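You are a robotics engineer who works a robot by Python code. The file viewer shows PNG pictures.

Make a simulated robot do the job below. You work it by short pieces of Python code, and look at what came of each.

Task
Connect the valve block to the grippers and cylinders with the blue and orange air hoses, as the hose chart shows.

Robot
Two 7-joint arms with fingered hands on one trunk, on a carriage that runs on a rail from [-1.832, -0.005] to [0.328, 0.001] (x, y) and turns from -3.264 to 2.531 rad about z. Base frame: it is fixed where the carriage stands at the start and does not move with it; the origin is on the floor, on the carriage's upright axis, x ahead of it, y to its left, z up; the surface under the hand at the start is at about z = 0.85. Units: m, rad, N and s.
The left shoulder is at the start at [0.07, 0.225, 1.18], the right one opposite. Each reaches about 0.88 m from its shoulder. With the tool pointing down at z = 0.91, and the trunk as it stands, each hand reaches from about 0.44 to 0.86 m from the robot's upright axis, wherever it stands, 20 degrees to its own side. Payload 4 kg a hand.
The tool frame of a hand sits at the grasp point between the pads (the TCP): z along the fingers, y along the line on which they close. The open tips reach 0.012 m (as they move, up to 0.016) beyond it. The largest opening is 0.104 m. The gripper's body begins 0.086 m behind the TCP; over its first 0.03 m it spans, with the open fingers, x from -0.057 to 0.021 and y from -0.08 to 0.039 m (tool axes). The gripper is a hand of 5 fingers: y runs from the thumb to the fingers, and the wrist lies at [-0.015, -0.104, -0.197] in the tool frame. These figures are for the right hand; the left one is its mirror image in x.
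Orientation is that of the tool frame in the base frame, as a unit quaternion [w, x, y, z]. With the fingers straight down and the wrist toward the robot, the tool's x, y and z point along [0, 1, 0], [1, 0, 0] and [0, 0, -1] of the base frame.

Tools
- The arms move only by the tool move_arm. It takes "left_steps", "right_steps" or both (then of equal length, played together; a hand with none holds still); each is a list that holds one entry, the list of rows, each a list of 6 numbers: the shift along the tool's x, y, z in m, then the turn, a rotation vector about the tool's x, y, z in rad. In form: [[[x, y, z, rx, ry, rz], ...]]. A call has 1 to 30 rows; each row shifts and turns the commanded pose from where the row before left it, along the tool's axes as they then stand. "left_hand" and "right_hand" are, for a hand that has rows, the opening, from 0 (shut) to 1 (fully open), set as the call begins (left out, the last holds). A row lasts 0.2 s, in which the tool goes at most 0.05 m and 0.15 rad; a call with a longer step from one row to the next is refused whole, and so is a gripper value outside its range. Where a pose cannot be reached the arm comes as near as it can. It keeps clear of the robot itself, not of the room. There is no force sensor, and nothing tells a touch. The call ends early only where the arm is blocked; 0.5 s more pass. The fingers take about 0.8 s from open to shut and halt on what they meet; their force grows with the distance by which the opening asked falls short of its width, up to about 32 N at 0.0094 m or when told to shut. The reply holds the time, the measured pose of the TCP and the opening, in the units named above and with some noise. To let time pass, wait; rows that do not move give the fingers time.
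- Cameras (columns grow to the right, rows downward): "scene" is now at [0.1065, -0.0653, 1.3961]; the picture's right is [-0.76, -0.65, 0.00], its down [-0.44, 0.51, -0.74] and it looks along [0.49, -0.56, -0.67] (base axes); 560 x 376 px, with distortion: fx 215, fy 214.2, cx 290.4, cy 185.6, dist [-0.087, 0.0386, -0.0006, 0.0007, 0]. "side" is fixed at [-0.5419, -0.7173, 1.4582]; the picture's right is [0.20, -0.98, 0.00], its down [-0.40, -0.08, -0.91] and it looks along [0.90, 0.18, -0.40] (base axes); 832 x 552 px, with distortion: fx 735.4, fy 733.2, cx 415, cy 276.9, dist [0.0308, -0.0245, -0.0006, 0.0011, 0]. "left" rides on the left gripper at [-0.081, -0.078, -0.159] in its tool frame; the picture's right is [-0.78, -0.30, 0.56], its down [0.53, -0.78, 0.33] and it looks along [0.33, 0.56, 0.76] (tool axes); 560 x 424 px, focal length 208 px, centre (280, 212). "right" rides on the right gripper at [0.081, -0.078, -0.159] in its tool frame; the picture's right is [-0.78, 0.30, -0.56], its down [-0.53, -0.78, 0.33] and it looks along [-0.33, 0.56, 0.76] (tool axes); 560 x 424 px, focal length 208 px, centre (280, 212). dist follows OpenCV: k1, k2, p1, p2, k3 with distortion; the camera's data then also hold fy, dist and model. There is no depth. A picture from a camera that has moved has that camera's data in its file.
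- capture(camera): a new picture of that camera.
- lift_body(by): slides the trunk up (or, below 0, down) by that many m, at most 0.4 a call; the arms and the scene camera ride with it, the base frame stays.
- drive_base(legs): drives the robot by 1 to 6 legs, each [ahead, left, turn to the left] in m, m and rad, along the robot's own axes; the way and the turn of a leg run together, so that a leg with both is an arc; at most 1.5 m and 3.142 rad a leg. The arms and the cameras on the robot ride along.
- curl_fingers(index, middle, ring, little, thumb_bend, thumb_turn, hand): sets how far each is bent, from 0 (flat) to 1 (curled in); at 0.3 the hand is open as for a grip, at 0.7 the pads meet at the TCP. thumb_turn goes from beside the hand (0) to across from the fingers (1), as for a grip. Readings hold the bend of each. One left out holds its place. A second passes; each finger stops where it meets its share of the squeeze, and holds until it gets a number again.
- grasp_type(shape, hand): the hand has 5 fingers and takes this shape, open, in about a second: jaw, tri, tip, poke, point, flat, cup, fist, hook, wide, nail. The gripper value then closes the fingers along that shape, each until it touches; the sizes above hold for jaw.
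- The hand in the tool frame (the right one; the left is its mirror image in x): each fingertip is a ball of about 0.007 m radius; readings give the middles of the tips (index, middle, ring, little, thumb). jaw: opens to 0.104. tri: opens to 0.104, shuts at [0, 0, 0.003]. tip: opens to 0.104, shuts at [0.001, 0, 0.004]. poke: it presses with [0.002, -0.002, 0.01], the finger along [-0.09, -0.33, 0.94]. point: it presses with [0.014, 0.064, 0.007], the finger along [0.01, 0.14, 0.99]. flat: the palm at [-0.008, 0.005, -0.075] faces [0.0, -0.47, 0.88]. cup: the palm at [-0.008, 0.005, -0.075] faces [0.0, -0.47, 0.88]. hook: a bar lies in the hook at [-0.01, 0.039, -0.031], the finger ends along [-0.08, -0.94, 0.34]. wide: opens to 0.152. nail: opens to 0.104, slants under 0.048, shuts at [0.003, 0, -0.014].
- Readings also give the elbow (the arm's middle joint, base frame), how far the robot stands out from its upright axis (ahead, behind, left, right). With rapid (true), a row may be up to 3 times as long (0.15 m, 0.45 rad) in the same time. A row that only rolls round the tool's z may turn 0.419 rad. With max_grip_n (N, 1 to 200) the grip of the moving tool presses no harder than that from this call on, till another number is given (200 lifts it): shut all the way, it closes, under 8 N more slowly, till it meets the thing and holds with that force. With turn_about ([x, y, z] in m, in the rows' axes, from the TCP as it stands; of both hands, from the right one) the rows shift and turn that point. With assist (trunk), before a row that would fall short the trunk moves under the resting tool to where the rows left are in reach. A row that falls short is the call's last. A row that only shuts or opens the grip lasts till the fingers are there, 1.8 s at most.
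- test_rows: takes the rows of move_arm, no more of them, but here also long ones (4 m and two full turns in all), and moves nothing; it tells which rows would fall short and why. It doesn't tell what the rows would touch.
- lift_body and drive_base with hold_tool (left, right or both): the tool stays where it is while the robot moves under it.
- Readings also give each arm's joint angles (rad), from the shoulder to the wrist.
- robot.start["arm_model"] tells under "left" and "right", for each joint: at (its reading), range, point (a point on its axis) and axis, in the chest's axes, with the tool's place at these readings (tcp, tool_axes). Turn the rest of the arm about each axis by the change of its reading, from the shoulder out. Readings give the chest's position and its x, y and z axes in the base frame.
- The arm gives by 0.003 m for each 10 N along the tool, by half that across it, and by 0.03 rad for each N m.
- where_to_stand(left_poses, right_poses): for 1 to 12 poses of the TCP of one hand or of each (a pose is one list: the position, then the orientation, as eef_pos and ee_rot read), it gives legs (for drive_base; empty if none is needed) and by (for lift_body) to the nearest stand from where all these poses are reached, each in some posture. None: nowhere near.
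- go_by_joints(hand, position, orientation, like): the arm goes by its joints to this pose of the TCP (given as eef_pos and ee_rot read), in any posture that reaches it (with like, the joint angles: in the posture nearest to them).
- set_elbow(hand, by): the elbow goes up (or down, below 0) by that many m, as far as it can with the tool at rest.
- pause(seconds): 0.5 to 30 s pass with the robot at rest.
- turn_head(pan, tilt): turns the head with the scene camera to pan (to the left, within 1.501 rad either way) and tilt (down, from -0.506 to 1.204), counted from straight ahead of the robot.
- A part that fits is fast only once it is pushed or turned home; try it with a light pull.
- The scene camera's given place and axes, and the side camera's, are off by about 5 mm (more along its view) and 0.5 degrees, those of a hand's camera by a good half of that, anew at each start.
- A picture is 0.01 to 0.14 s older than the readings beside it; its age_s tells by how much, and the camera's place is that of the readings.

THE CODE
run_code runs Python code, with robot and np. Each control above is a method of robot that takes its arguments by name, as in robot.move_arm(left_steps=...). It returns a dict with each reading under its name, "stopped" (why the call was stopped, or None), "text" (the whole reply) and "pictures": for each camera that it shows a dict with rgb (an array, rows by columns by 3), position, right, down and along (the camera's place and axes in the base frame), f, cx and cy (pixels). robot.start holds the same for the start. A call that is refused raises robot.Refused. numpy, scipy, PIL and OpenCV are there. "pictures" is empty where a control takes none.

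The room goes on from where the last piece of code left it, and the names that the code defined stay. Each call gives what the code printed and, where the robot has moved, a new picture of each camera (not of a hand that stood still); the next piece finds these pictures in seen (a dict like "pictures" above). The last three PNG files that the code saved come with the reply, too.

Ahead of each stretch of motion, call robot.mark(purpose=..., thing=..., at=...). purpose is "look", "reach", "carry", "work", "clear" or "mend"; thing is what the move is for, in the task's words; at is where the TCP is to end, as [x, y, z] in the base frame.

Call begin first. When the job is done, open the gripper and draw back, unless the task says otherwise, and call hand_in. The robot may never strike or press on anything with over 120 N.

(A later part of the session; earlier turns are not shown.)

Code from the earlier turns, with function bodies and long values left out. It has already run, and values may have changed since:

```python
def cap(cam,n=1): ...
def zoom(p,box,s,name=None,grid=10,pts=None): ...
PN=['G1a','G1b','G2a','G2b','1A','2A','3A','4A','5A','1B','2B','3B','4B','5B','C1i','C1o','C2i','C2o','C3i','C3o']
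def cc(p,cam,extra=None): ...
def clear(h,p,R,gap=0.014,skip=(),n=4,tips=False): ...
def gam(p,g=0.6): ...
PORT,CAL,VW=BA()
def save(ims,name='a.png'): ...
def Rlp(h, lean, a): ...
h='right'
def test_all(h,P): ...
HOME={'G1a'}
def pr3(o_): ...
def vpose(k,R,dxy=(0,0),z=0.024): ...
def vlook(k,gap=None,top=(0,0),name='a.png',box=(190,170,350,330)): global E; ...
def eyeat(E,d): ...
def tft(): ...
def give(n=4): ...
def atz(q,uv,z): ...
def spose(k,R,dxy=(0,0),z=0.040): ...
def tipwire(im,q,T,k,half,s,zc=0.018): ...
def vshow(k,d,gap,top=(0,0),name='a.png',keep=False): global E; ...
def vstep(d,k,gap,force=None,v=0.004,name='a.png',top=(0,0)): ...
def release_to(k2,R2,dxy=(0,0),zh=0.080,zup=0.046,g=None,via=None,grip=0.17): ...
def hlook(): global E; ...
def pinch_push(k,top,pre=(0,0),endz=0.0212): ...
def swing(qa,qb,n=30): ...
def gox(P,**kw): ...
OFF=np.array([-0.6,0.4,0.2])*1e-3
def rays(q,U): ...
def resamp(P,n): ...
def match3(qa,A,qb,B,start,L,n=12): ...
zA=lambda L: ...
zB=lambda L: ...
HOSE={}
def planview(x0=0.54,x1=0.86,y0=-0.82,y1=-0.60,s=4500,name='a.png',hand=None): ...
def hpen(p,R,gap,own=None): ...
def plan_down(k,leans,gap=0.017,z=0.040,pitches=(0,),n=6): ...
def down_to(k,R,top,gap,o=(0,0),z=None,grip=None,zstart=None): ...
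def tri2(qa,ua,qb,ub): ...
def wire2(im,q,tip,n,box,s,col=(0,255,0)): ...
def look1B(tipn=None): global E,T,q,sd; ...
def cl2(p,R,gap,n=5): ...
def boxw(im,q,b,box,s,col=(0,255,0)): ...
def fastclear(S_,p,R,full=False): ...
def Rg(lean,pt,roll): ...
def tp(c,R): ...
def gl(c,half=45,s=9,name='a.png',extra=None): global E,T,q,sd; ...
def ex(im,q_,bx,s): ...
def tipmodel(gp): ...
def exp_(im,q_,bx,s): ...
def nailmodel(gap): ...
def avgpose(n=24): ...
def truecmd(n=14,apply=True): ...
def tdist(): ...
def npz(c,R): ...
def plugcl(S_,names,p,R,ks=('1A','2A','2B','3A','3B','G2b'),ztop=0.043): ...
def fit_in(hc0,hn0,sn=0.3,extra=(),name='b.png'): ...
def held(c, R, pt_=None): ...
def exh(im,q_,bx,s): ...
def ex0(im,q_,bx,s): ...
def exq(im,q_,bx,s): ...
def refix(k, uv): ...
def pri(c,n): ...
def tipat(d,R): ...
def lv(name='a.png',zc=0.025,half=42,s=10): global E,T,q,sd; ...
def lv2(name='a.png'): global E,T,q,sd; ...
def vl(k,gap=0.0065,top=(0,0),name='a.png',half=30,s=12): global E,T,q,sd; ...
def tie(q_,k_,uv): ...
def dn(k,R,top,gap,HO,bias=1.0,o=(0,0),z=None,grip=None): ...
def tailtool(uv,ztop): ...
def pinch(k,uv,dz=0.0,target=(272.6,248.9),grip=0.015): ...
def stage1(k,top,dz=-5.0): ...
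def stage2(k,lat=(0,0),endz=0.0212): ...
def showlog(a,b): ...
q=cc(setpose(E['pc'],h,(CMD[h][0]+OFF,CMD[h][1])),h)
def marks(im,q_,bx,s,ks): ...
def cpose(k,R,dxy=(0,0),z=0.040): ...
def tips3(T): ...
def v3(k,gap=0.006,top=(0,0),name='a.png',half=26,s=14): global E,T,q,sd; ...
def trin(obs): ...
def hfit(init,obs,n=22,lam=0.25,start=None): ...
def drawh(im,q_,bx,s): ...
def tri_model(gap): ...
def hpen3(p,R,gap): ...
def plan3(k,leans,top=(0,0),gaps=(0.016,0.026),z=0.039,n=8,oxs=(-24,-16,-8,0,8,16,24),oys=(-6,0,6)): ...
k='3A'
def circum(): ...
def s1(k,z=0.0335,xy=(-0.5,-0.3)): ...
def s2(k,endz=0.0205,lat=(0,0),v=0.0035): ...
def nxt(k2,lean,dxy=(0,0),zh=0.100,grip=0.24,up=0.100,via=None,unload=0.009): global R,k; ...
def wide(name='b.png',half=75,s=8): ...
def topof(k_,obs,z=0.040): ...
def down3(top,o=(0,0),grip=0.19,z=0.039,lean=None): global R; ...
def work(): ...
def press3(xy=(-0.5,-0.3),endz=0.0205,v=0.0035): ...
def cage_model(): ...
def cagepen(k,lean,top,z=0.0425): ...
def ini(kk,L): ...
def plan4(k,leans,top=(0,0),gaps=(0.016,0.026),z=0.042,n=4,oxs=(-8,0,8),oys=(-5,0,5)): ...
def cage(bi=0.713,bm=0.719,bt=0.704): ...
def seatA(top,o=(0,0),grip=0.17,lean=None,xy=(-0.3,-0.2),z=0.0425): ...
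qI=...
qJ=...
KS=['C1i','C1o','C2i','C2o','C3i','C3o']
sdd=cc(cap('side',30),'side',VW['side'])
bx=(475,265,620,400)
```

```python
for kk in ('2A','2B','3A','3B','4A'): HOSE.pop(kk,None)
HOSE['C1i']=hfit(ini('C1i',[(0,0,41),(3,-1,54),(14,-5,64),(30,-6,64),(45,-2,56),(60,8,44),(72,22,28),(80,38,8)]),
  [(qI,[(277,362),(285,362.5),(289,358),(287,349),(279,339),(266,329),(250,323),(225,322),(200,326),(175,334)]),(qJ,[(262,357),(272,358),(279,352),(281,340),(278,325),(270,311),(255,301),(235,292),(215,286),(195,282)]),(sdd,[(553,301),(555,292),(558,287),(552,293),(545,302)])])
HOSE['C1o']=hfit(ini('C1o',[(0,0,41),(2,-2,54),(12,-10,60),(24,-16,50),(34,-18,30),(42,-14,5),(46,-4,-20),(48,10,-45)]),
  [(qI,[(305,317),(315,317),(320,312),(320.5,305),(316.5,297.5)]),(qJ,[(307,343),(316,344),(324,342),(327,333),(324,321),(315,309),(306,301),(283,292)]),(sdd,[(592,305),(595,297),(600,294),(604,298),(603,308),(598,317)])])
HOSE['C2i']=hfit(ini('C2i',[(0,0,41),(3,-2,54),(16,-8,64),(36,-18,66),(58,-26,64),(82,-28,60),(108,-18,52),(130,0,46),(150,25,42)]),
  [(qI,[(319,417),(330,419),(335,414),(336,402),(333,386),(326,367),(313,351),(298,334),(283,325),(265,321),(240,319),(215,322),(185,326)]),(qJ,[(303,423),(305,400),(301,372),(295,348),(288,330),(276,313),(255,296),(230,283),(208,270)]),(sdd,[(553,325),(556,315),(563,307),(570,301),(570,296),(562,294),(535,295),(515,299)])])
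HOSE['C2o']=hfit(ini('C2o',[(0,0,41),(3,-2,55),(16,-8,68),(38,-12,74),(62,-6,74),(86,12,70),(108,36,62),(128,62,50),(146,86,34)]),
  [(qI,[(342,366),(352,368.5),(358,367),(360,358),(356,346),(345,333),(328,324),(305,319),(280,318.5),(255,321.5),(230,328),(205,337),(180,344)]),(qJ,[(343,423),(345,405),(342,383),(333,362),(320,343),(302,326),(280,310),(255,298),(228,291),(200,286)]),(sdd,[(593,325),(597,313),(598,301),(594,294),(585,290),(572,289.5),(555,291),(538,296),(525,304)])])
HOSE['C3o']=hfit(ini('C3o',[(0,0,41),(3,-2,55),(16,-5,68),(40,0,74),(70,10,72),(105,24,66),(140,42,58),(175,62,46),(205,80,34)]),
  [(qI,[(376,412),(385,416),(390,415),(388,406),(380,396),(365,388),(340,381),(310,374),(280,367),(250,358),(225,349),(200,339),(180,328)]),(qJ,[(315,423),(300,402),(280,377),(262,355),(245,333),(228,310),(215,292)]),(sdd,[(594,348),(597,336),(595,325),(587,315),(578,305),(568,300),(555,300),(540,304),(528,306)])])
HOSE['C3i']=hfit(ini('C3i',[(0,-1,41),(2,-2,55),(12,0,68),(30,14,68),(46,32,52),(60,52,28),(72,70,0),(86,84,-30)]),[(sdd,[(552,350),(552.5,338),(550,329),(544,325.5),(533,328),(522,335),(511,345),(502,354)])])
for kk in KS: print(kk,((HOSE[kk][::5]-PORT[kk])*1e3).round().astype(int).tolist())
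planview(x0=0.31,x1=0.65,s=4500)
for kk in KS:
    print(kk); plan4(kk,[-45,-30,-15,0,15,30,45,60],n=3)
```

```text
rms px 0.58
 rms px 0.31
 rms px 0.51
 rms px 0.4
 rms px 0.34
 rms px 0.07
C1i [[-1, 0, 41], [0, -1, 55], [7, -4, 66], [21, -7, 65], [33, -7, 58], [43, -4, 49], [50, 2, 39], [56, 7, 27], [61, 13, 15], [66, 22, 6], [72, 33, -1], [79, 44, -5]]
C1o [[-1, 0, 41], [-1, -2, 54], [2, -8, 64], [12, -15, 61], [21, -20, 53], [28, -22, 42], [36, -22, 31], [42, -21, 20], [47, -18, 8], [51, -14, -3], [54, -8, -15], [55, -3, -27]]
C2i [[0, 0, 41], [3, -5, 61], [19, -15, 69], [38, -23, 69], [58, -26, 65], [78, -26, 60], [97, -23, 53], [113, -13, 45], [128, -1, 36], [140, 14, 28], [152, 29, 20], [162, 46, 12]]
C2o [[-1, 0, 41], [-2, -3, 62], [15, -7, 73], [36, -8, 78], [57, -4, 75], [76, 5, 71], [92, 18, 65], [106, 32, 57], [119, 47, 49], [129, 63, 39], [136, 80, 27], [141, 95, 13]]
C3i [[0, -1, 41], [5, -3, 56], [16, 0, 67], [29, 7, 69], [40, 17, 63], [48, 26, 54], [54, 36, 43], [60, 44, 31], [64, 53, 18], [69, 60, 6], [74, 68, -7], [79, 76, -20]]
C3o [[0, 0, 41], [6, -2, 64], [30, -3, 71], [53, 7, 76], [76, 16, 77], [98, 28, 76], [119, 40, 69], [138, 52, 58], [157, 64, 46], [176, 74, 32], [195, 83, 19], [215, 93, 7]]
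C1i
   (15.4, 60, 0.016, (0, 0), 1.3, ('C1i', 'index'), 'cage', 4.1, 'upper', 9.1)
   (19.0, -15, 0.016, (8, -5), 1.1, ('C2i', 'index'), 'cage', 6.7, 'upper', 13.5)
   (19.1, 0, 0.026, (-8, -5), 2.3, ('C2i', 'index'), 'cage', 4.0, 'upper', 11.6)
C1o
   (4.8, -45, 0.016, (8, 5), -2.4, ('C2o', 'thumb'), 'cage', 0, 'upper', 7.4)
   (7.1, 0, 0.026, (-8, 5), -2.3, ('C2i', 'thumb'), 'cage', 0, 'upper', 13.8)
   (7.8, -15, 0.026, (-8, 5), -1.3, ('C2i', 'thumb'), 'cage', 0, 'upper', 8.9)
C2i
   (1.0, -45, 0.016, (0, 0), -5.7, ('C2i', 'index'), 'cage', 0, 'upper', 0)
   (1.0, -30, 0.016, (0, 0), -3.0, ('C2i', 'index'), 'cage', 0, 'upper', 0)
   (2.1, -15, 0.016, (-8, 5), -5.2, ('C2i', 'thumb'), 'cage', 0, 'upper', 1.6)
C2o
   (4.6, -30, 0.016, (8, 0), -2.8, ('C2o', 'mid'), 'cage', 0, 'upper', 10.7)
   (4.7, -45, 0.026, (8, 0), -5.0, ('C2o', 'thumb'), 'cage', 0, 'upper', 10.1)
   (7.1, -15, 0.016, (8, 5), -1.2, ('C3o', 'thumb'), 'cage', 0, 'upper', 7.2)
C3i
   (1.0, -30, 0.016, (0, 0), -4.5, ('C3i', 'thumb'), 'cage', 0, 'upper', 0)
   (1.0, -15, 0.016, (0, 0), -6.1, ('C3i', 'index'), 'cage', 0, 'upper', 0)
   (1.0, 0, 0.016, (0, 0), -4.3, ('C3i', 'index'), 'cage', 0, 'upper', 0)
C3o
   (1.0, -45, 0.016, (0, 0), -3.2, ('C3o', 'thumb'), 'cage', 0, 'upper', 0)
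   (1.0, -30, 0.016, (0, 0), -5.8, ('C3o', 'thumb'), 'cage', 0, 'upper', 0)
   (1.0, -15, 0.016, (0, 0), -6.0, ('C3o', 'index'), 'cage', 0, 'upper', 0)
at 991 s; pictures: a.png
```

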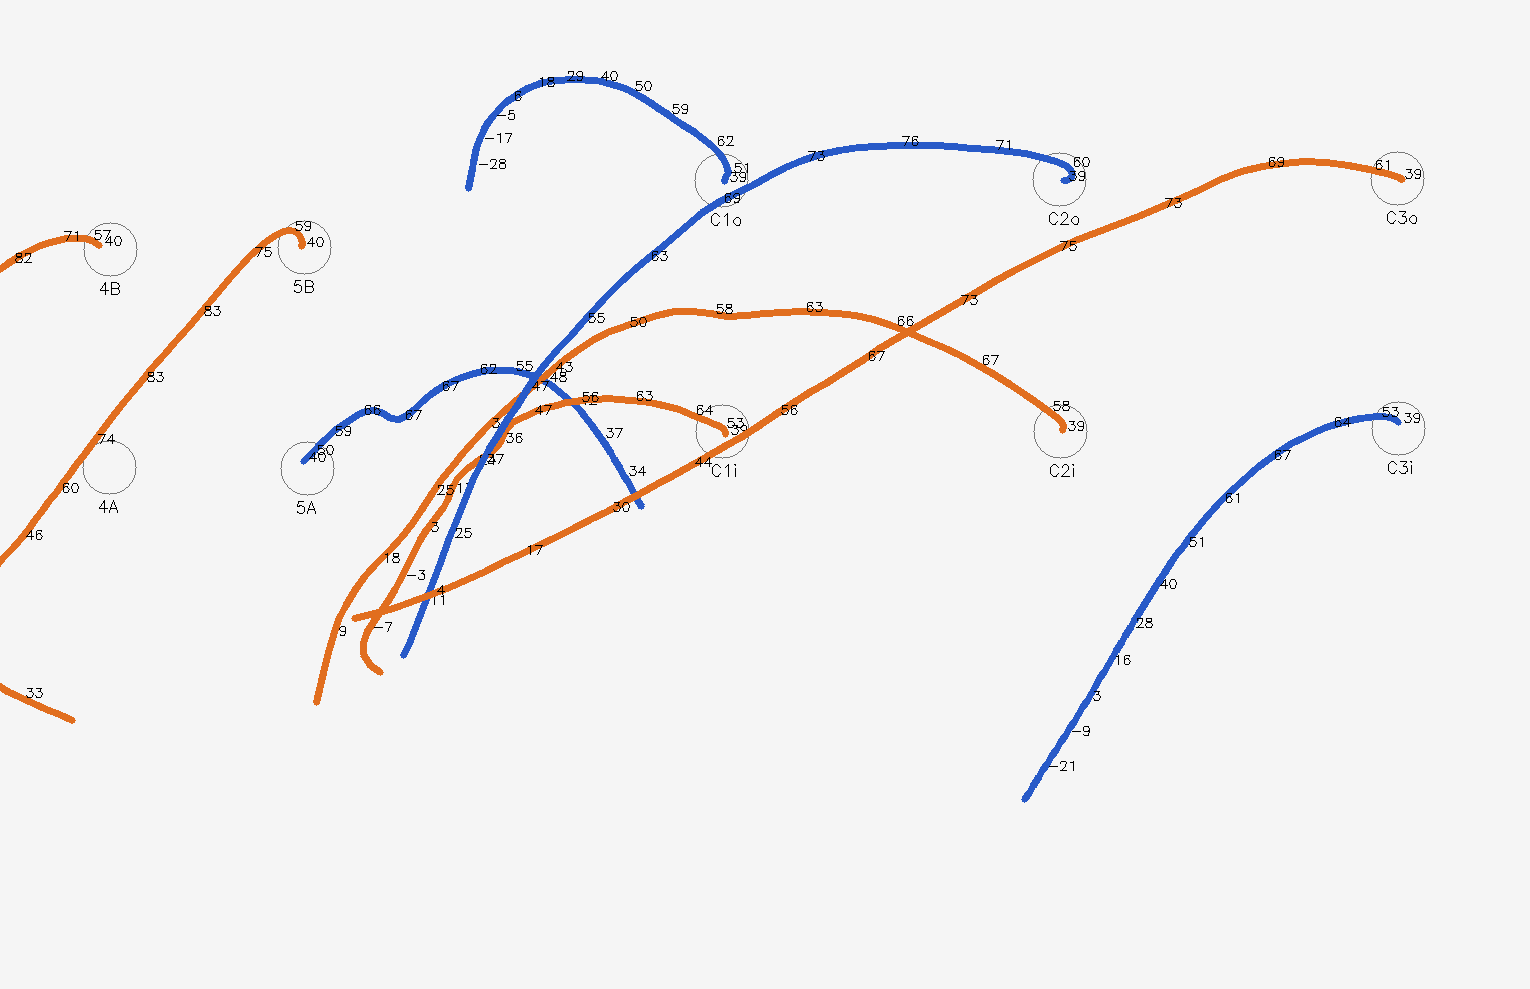

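```python
for kk,L_ in (('C1o',-45),('C1o',-20),('C2i',-35),('C2o',-35),('C3o',-25),('C3i',-15),('C1i',28)):
    R_=Rlp(h,L_,0); print(kk,L_,test_all(h,[(cpose(kk,R_,(0,0),0.10),R_),(cpose(kk,R_,(0,0),0.02),R_)])[:90].replace('\n',' '),clear(h,cpose(kk,R_,(0,0),0.03)+OFF,R_,0.026,skip=PN,n=1))
if nxt('C1o',-35,(3,-6),zh=0.098,grip=0.18,up=0.095,unload=0.010): v3(k,0.005,(0,0)); wide(half=100,s=6); qK=q
```

```text
C1o -45 every row is in reach right fingertips at the last pose, as now bent (base frame): [[0.492 [(0.0277, 'chart', 'index')]
C1o -20 every row is in reach right fingertips at the last pose, as now bent (base frame): [[0.496 [(0.0246, 'chart', 'index')]
C2i -35 every row is in reach right fingertips at the last pose, as now bent (base frame): [[0.419 [(0.0414, 'C2', 'index')]
C2o -35 every row is in reach right fingertips at the last pose, as now bent (base frame): [[0.419 [(0.0257, 'chart', 'index')]
C3o -25 every row is in reach right fingertips at the last pose, as now bent (base frame): [[0.345 [(0.0413, 'C3', 'mid')]
C3i -15 every row is in reach right fingertips at the last pose, as now bent (base frame): [[0.347 [(0.0413, 'C3', 'index')]
C1i 28 every row is in reach right fingertips at the last pose, as now bent (base frame): [[0.5,  [(0.0412, 'C1', 'index')]
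18 rows; clear (0.0197, 'chart', 'index')
 give [ 0.3  0.3 -0.6] tips [[4.7, -24.2, 96.5], [-10.3, -16.8, 96.5], [15.4, 8.5, 96.9]]
at 995 s; pictures: scene, right, left, side, a.png, b.png
```

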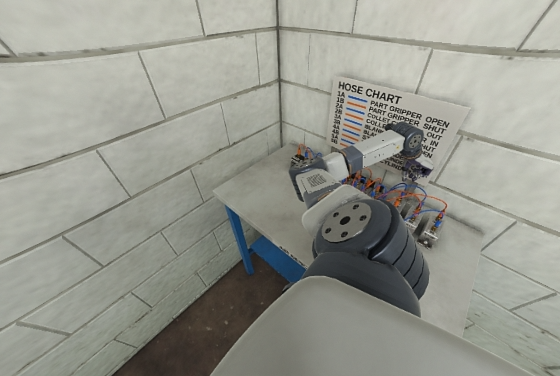

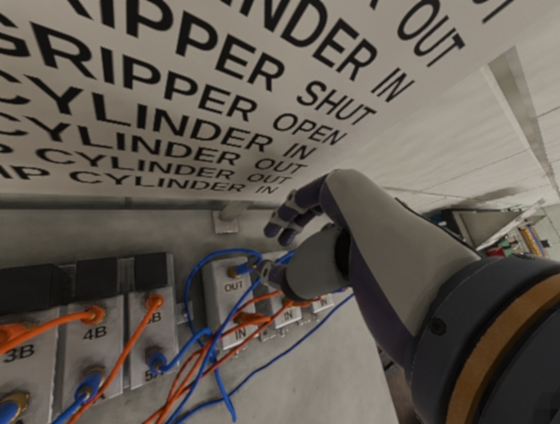

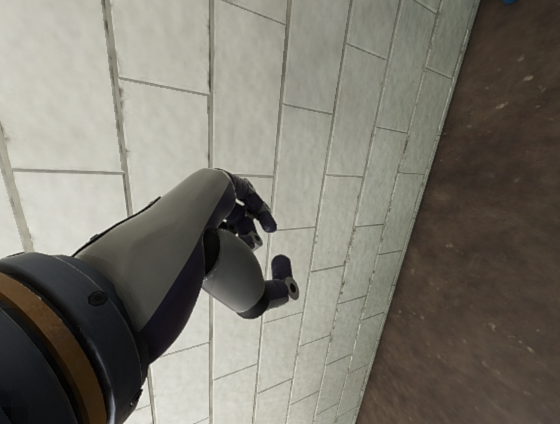

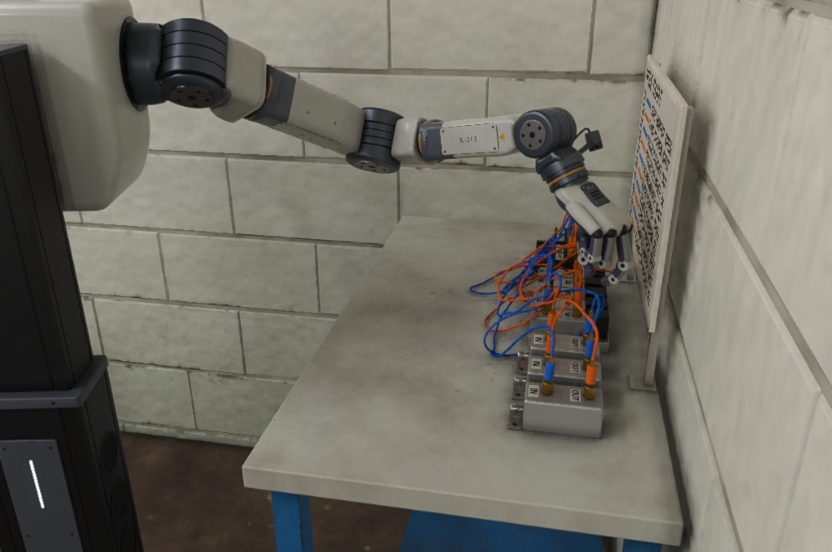

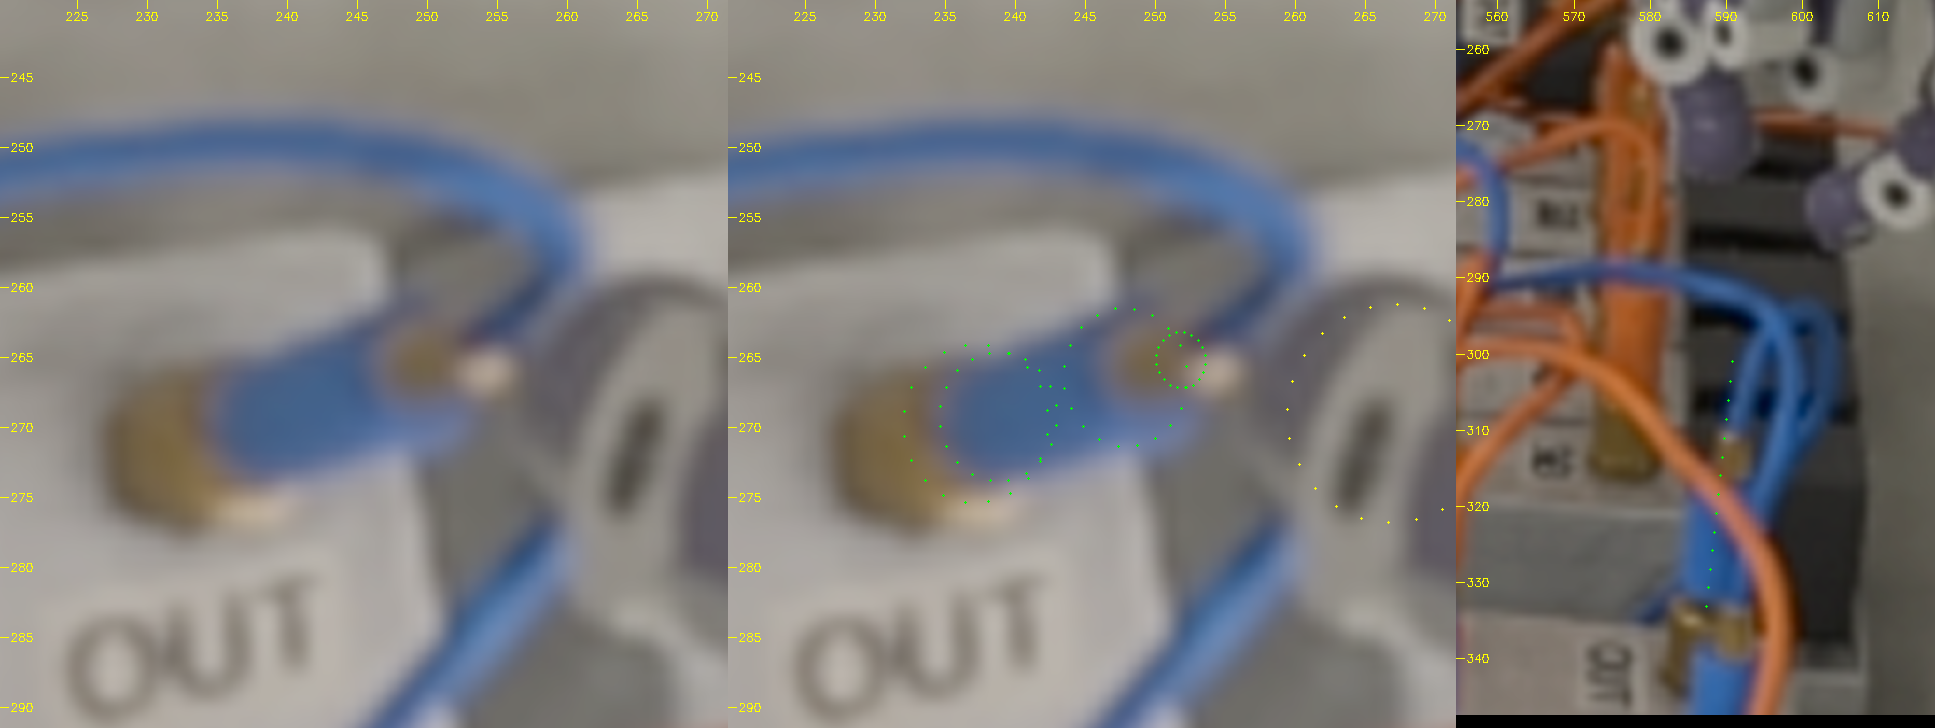

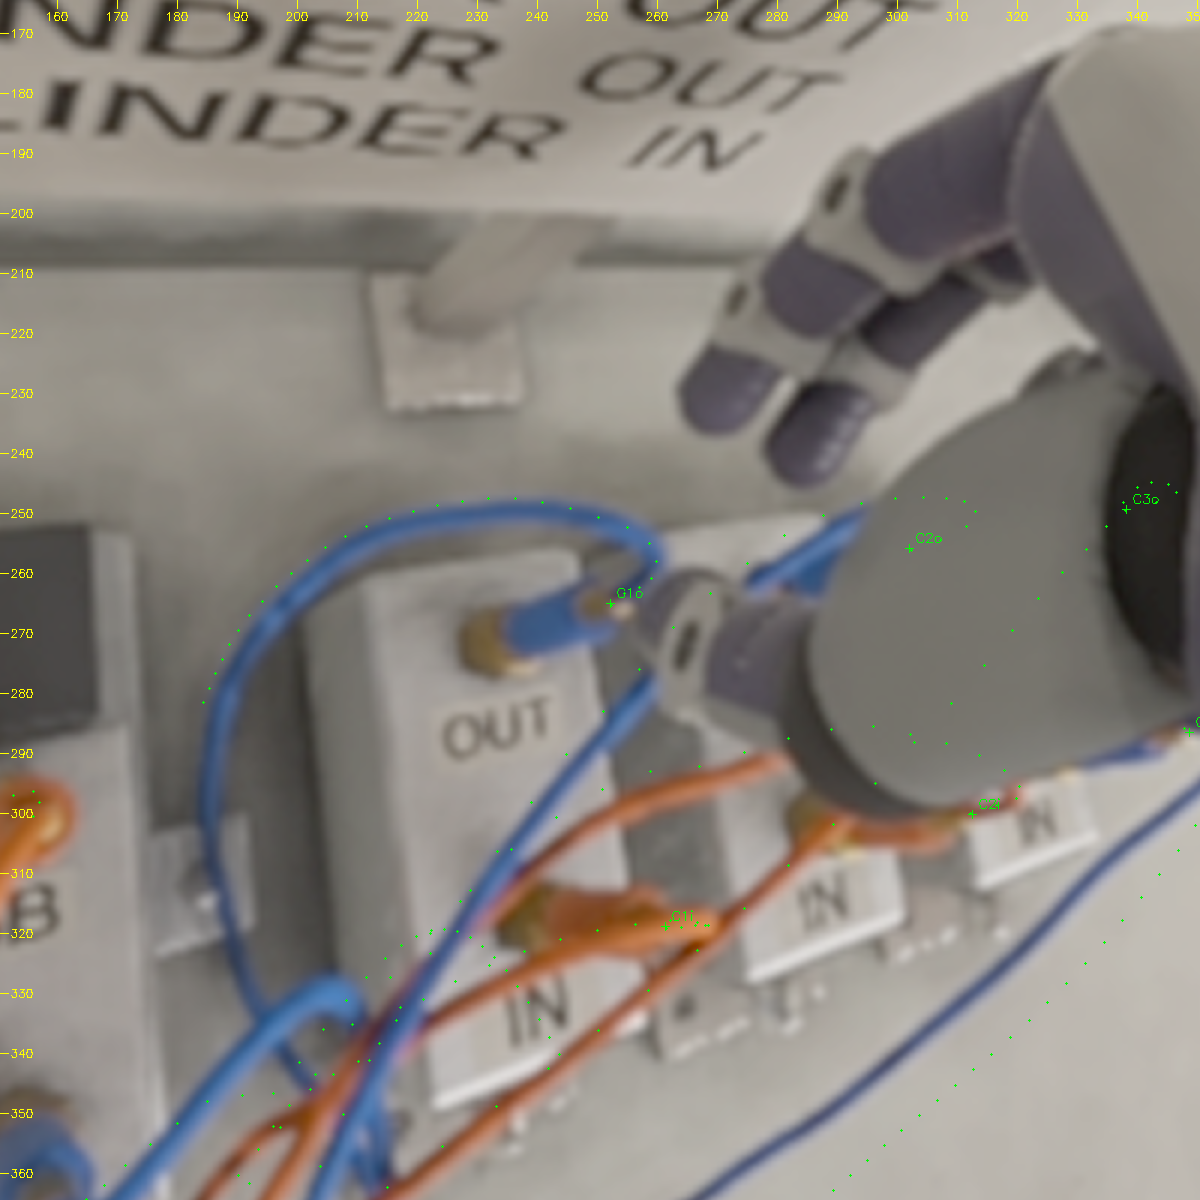

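```python
plan4('C1o',[-50,-42,-35],top=(-0.5,-0.5),gaps=(0.012,0.016),oxs=(4,8,12),oys=(0,3,6),n=3)
```

```text
(3.4, -50, 0.016, (12, 0), -3.3, ('C1o', 'mid'), 'cage', 0, 'upper', 5.8)
   (3.8, -42, 0.012, (12, 3), -3.6, ('C1o', 'mid'), 'cage', 0, 'upper', 8.2)
   (3.9, -35, 0.012, (12, 6), -3.1, ('C1o', 'thumb'), 'cage', 0, 'upper', 8.6)
at 995 s; pictures: none, as the robot has not moved
```

```python
seatA((-0.4,-0.5),o=(12,2),grip=0.14,lean=-44)
```

```text
[ 1.1  0.9 -0.1]
 give [ 1.1  0.9 -0.1] tips [[-1.0, -18.5, 41.5], [-13.5, -6.7, 41.3], [12.1, 8.8, 42.3]]
 tips idx [5.5 5.5 3.2] mid [-9.8  4.   3.1] thumb [-0.1 -6.9  2.6] bend [0.71, 0.71, 0.95, 0.96, 0.7, 1.0]
 cage centre [-1.8  1.3] R 8.4 z [3.2 3.1 2.6]
 tips idx [4.4 4.8 3.7] mid [-9.4  4.3  0.4] thumb [-1.7 -8.9  3.5] bend [0.71, 0.72, 0.95, 0.96, 0.7, 1.0]
 cage centre [-2.3 -0.4] R 8.5 z [3.7 0.4 3.5]
 tips z 36.5  ~8 N
 give [-0.2 -0.7  2.5] tips [[1.8, -8.5, 35.4], [-7.8, 1.5, 38.7], [6.9, 5.6, 35.6]]
 cage centre [-2.3 -0.4] R 8.5 z [3.7 0.4 3.5]
 cage off axis [1.  0.2]
at 999 s; pictures: scene, right, side, b.png, a.png
```

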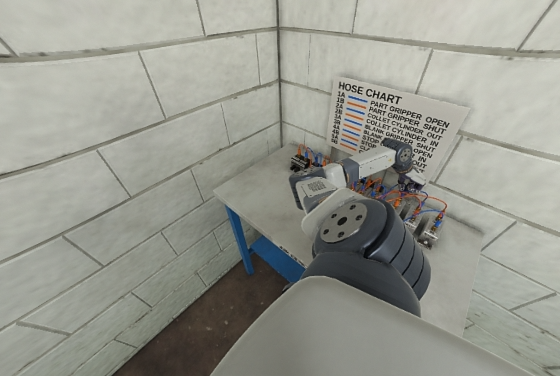

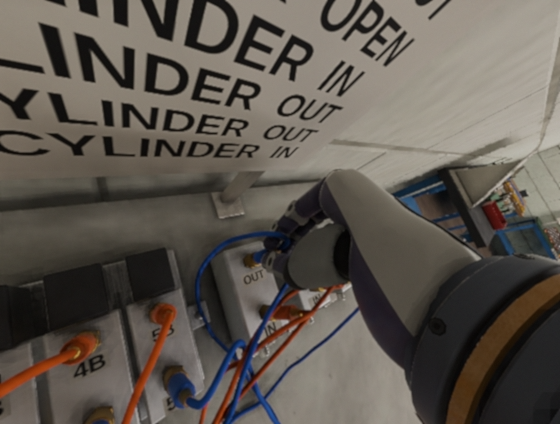

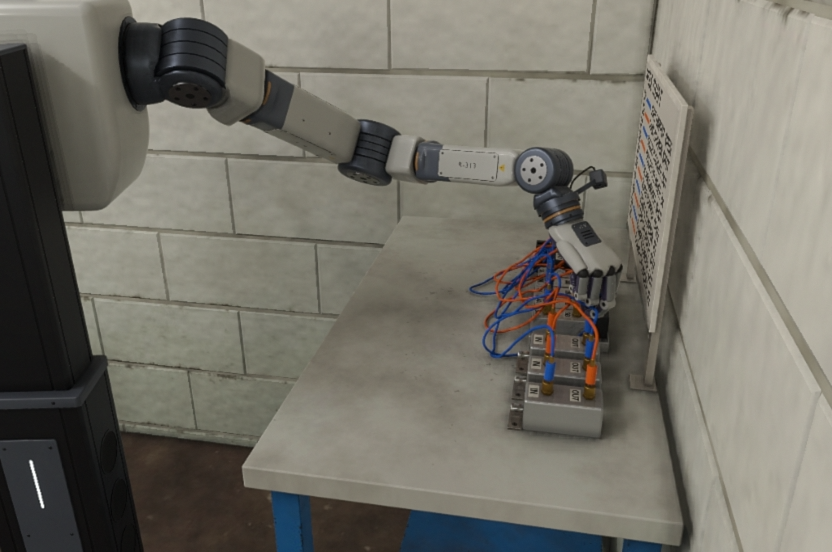

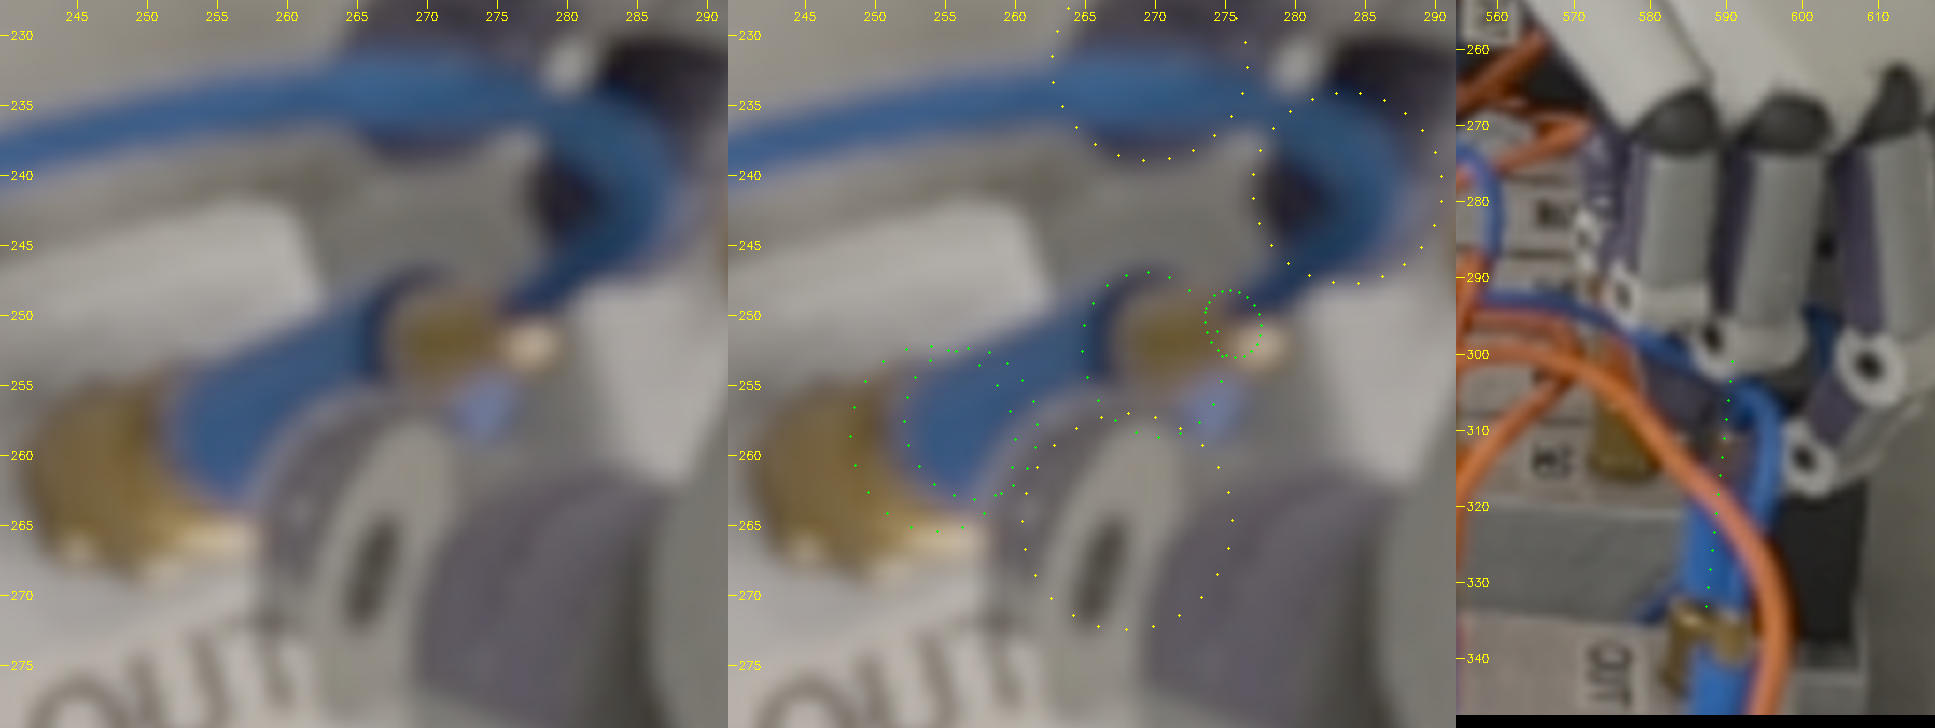

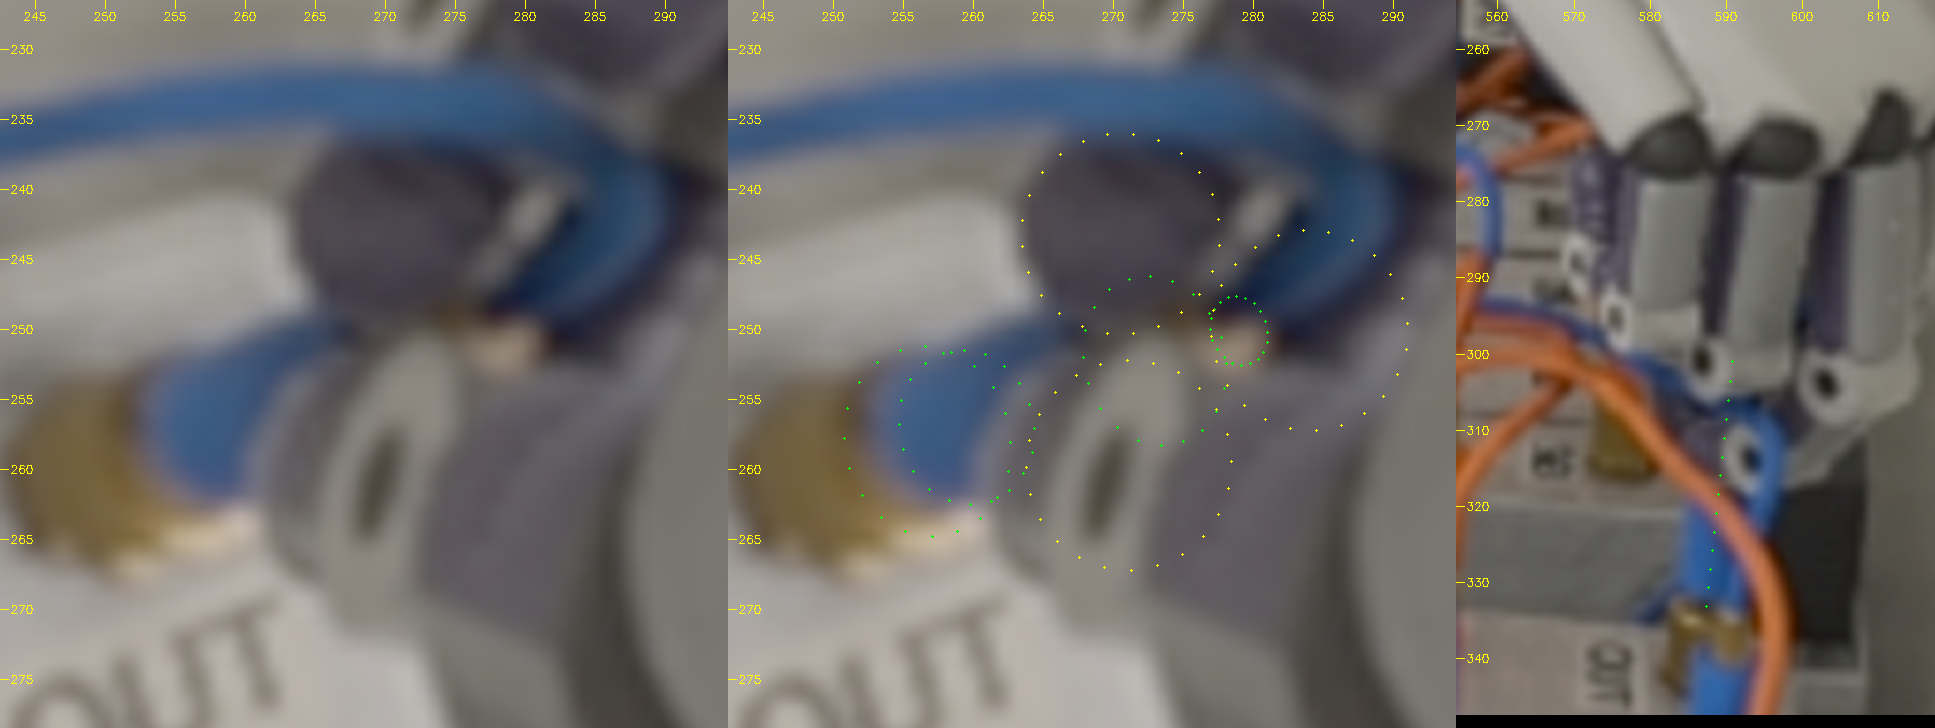

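```python
g=s2(k,lat=(-0.3,0.0),v=0.004,endz=0.0205); v3(k,0.0,(0,0))
```

```text
tips idx [6.6 1.7 1.4] mid [-11.    3.2  -1.2] thumb [ -0.8 -10.9   0.8] bend [0.72, 0.73, 0.95, 0.96, 0.65, 1.0]
 cage centre [-2.5 -1.4] R 9.6 z [ 1.4 -1.2  0.8]
 tips z 30.5  ~33 N
 give [-1.8 -0.6 10. ] tips [[4.4, -7.7, 31.7], [-9.3, 3.4, 34.3], [7.8, 6.5, 32.3]]
at 1001 s; pictures: scene, right, side, a.png
```

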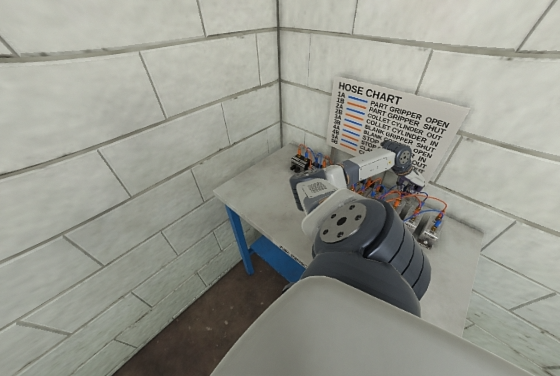

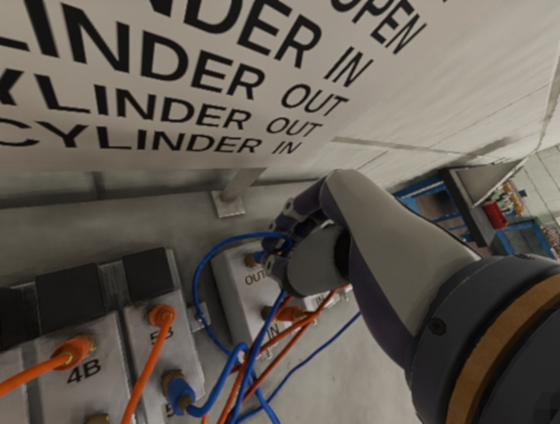

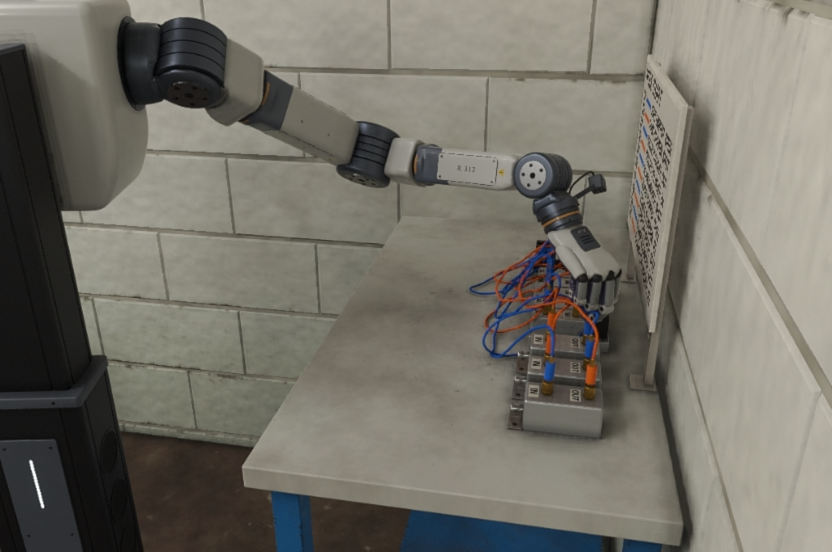

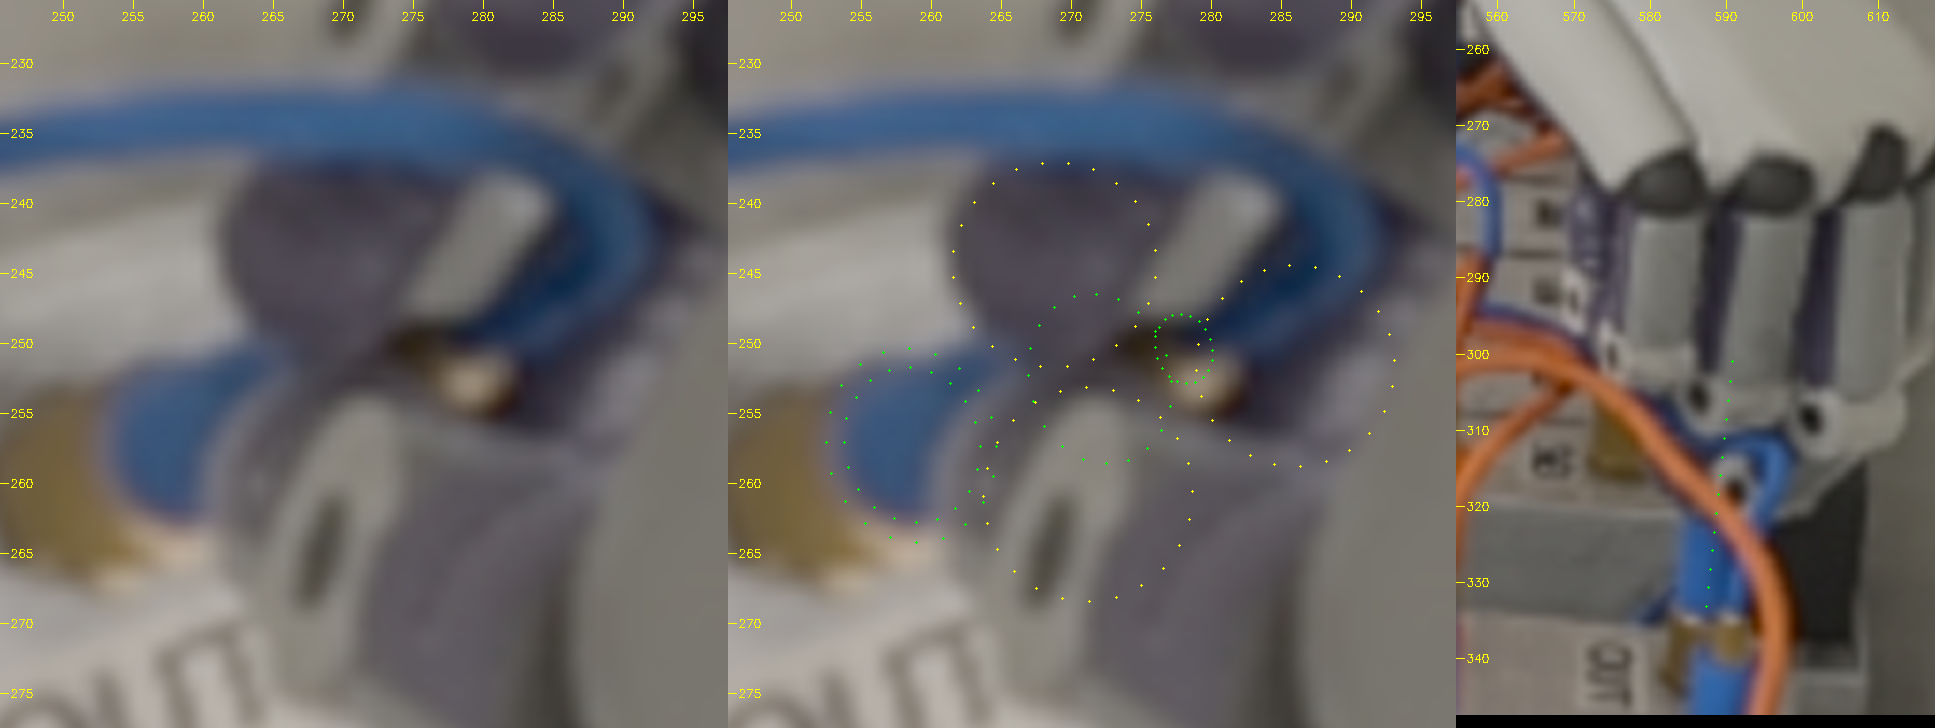

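```python
HOME.add('C1o')
if nxt('C2o',-35,(5,-4),zh=0.098,grip=0.17,up=0.095,unload=0.009): v3(k,0.005,(0,0)); wide(half=100,s=6); qL=q
```

```text
8 rows; clear (0.0214, 'chart', 'index')
 give [ 0.9 -0.1  0.8] tips [[6.2, -23.5, 97.3], [-9.3, -14.3, 97.1], [17.7, 8.9, 98.7]]
at 1003 s; pictures: scene, right, side, a.png, b.png
```

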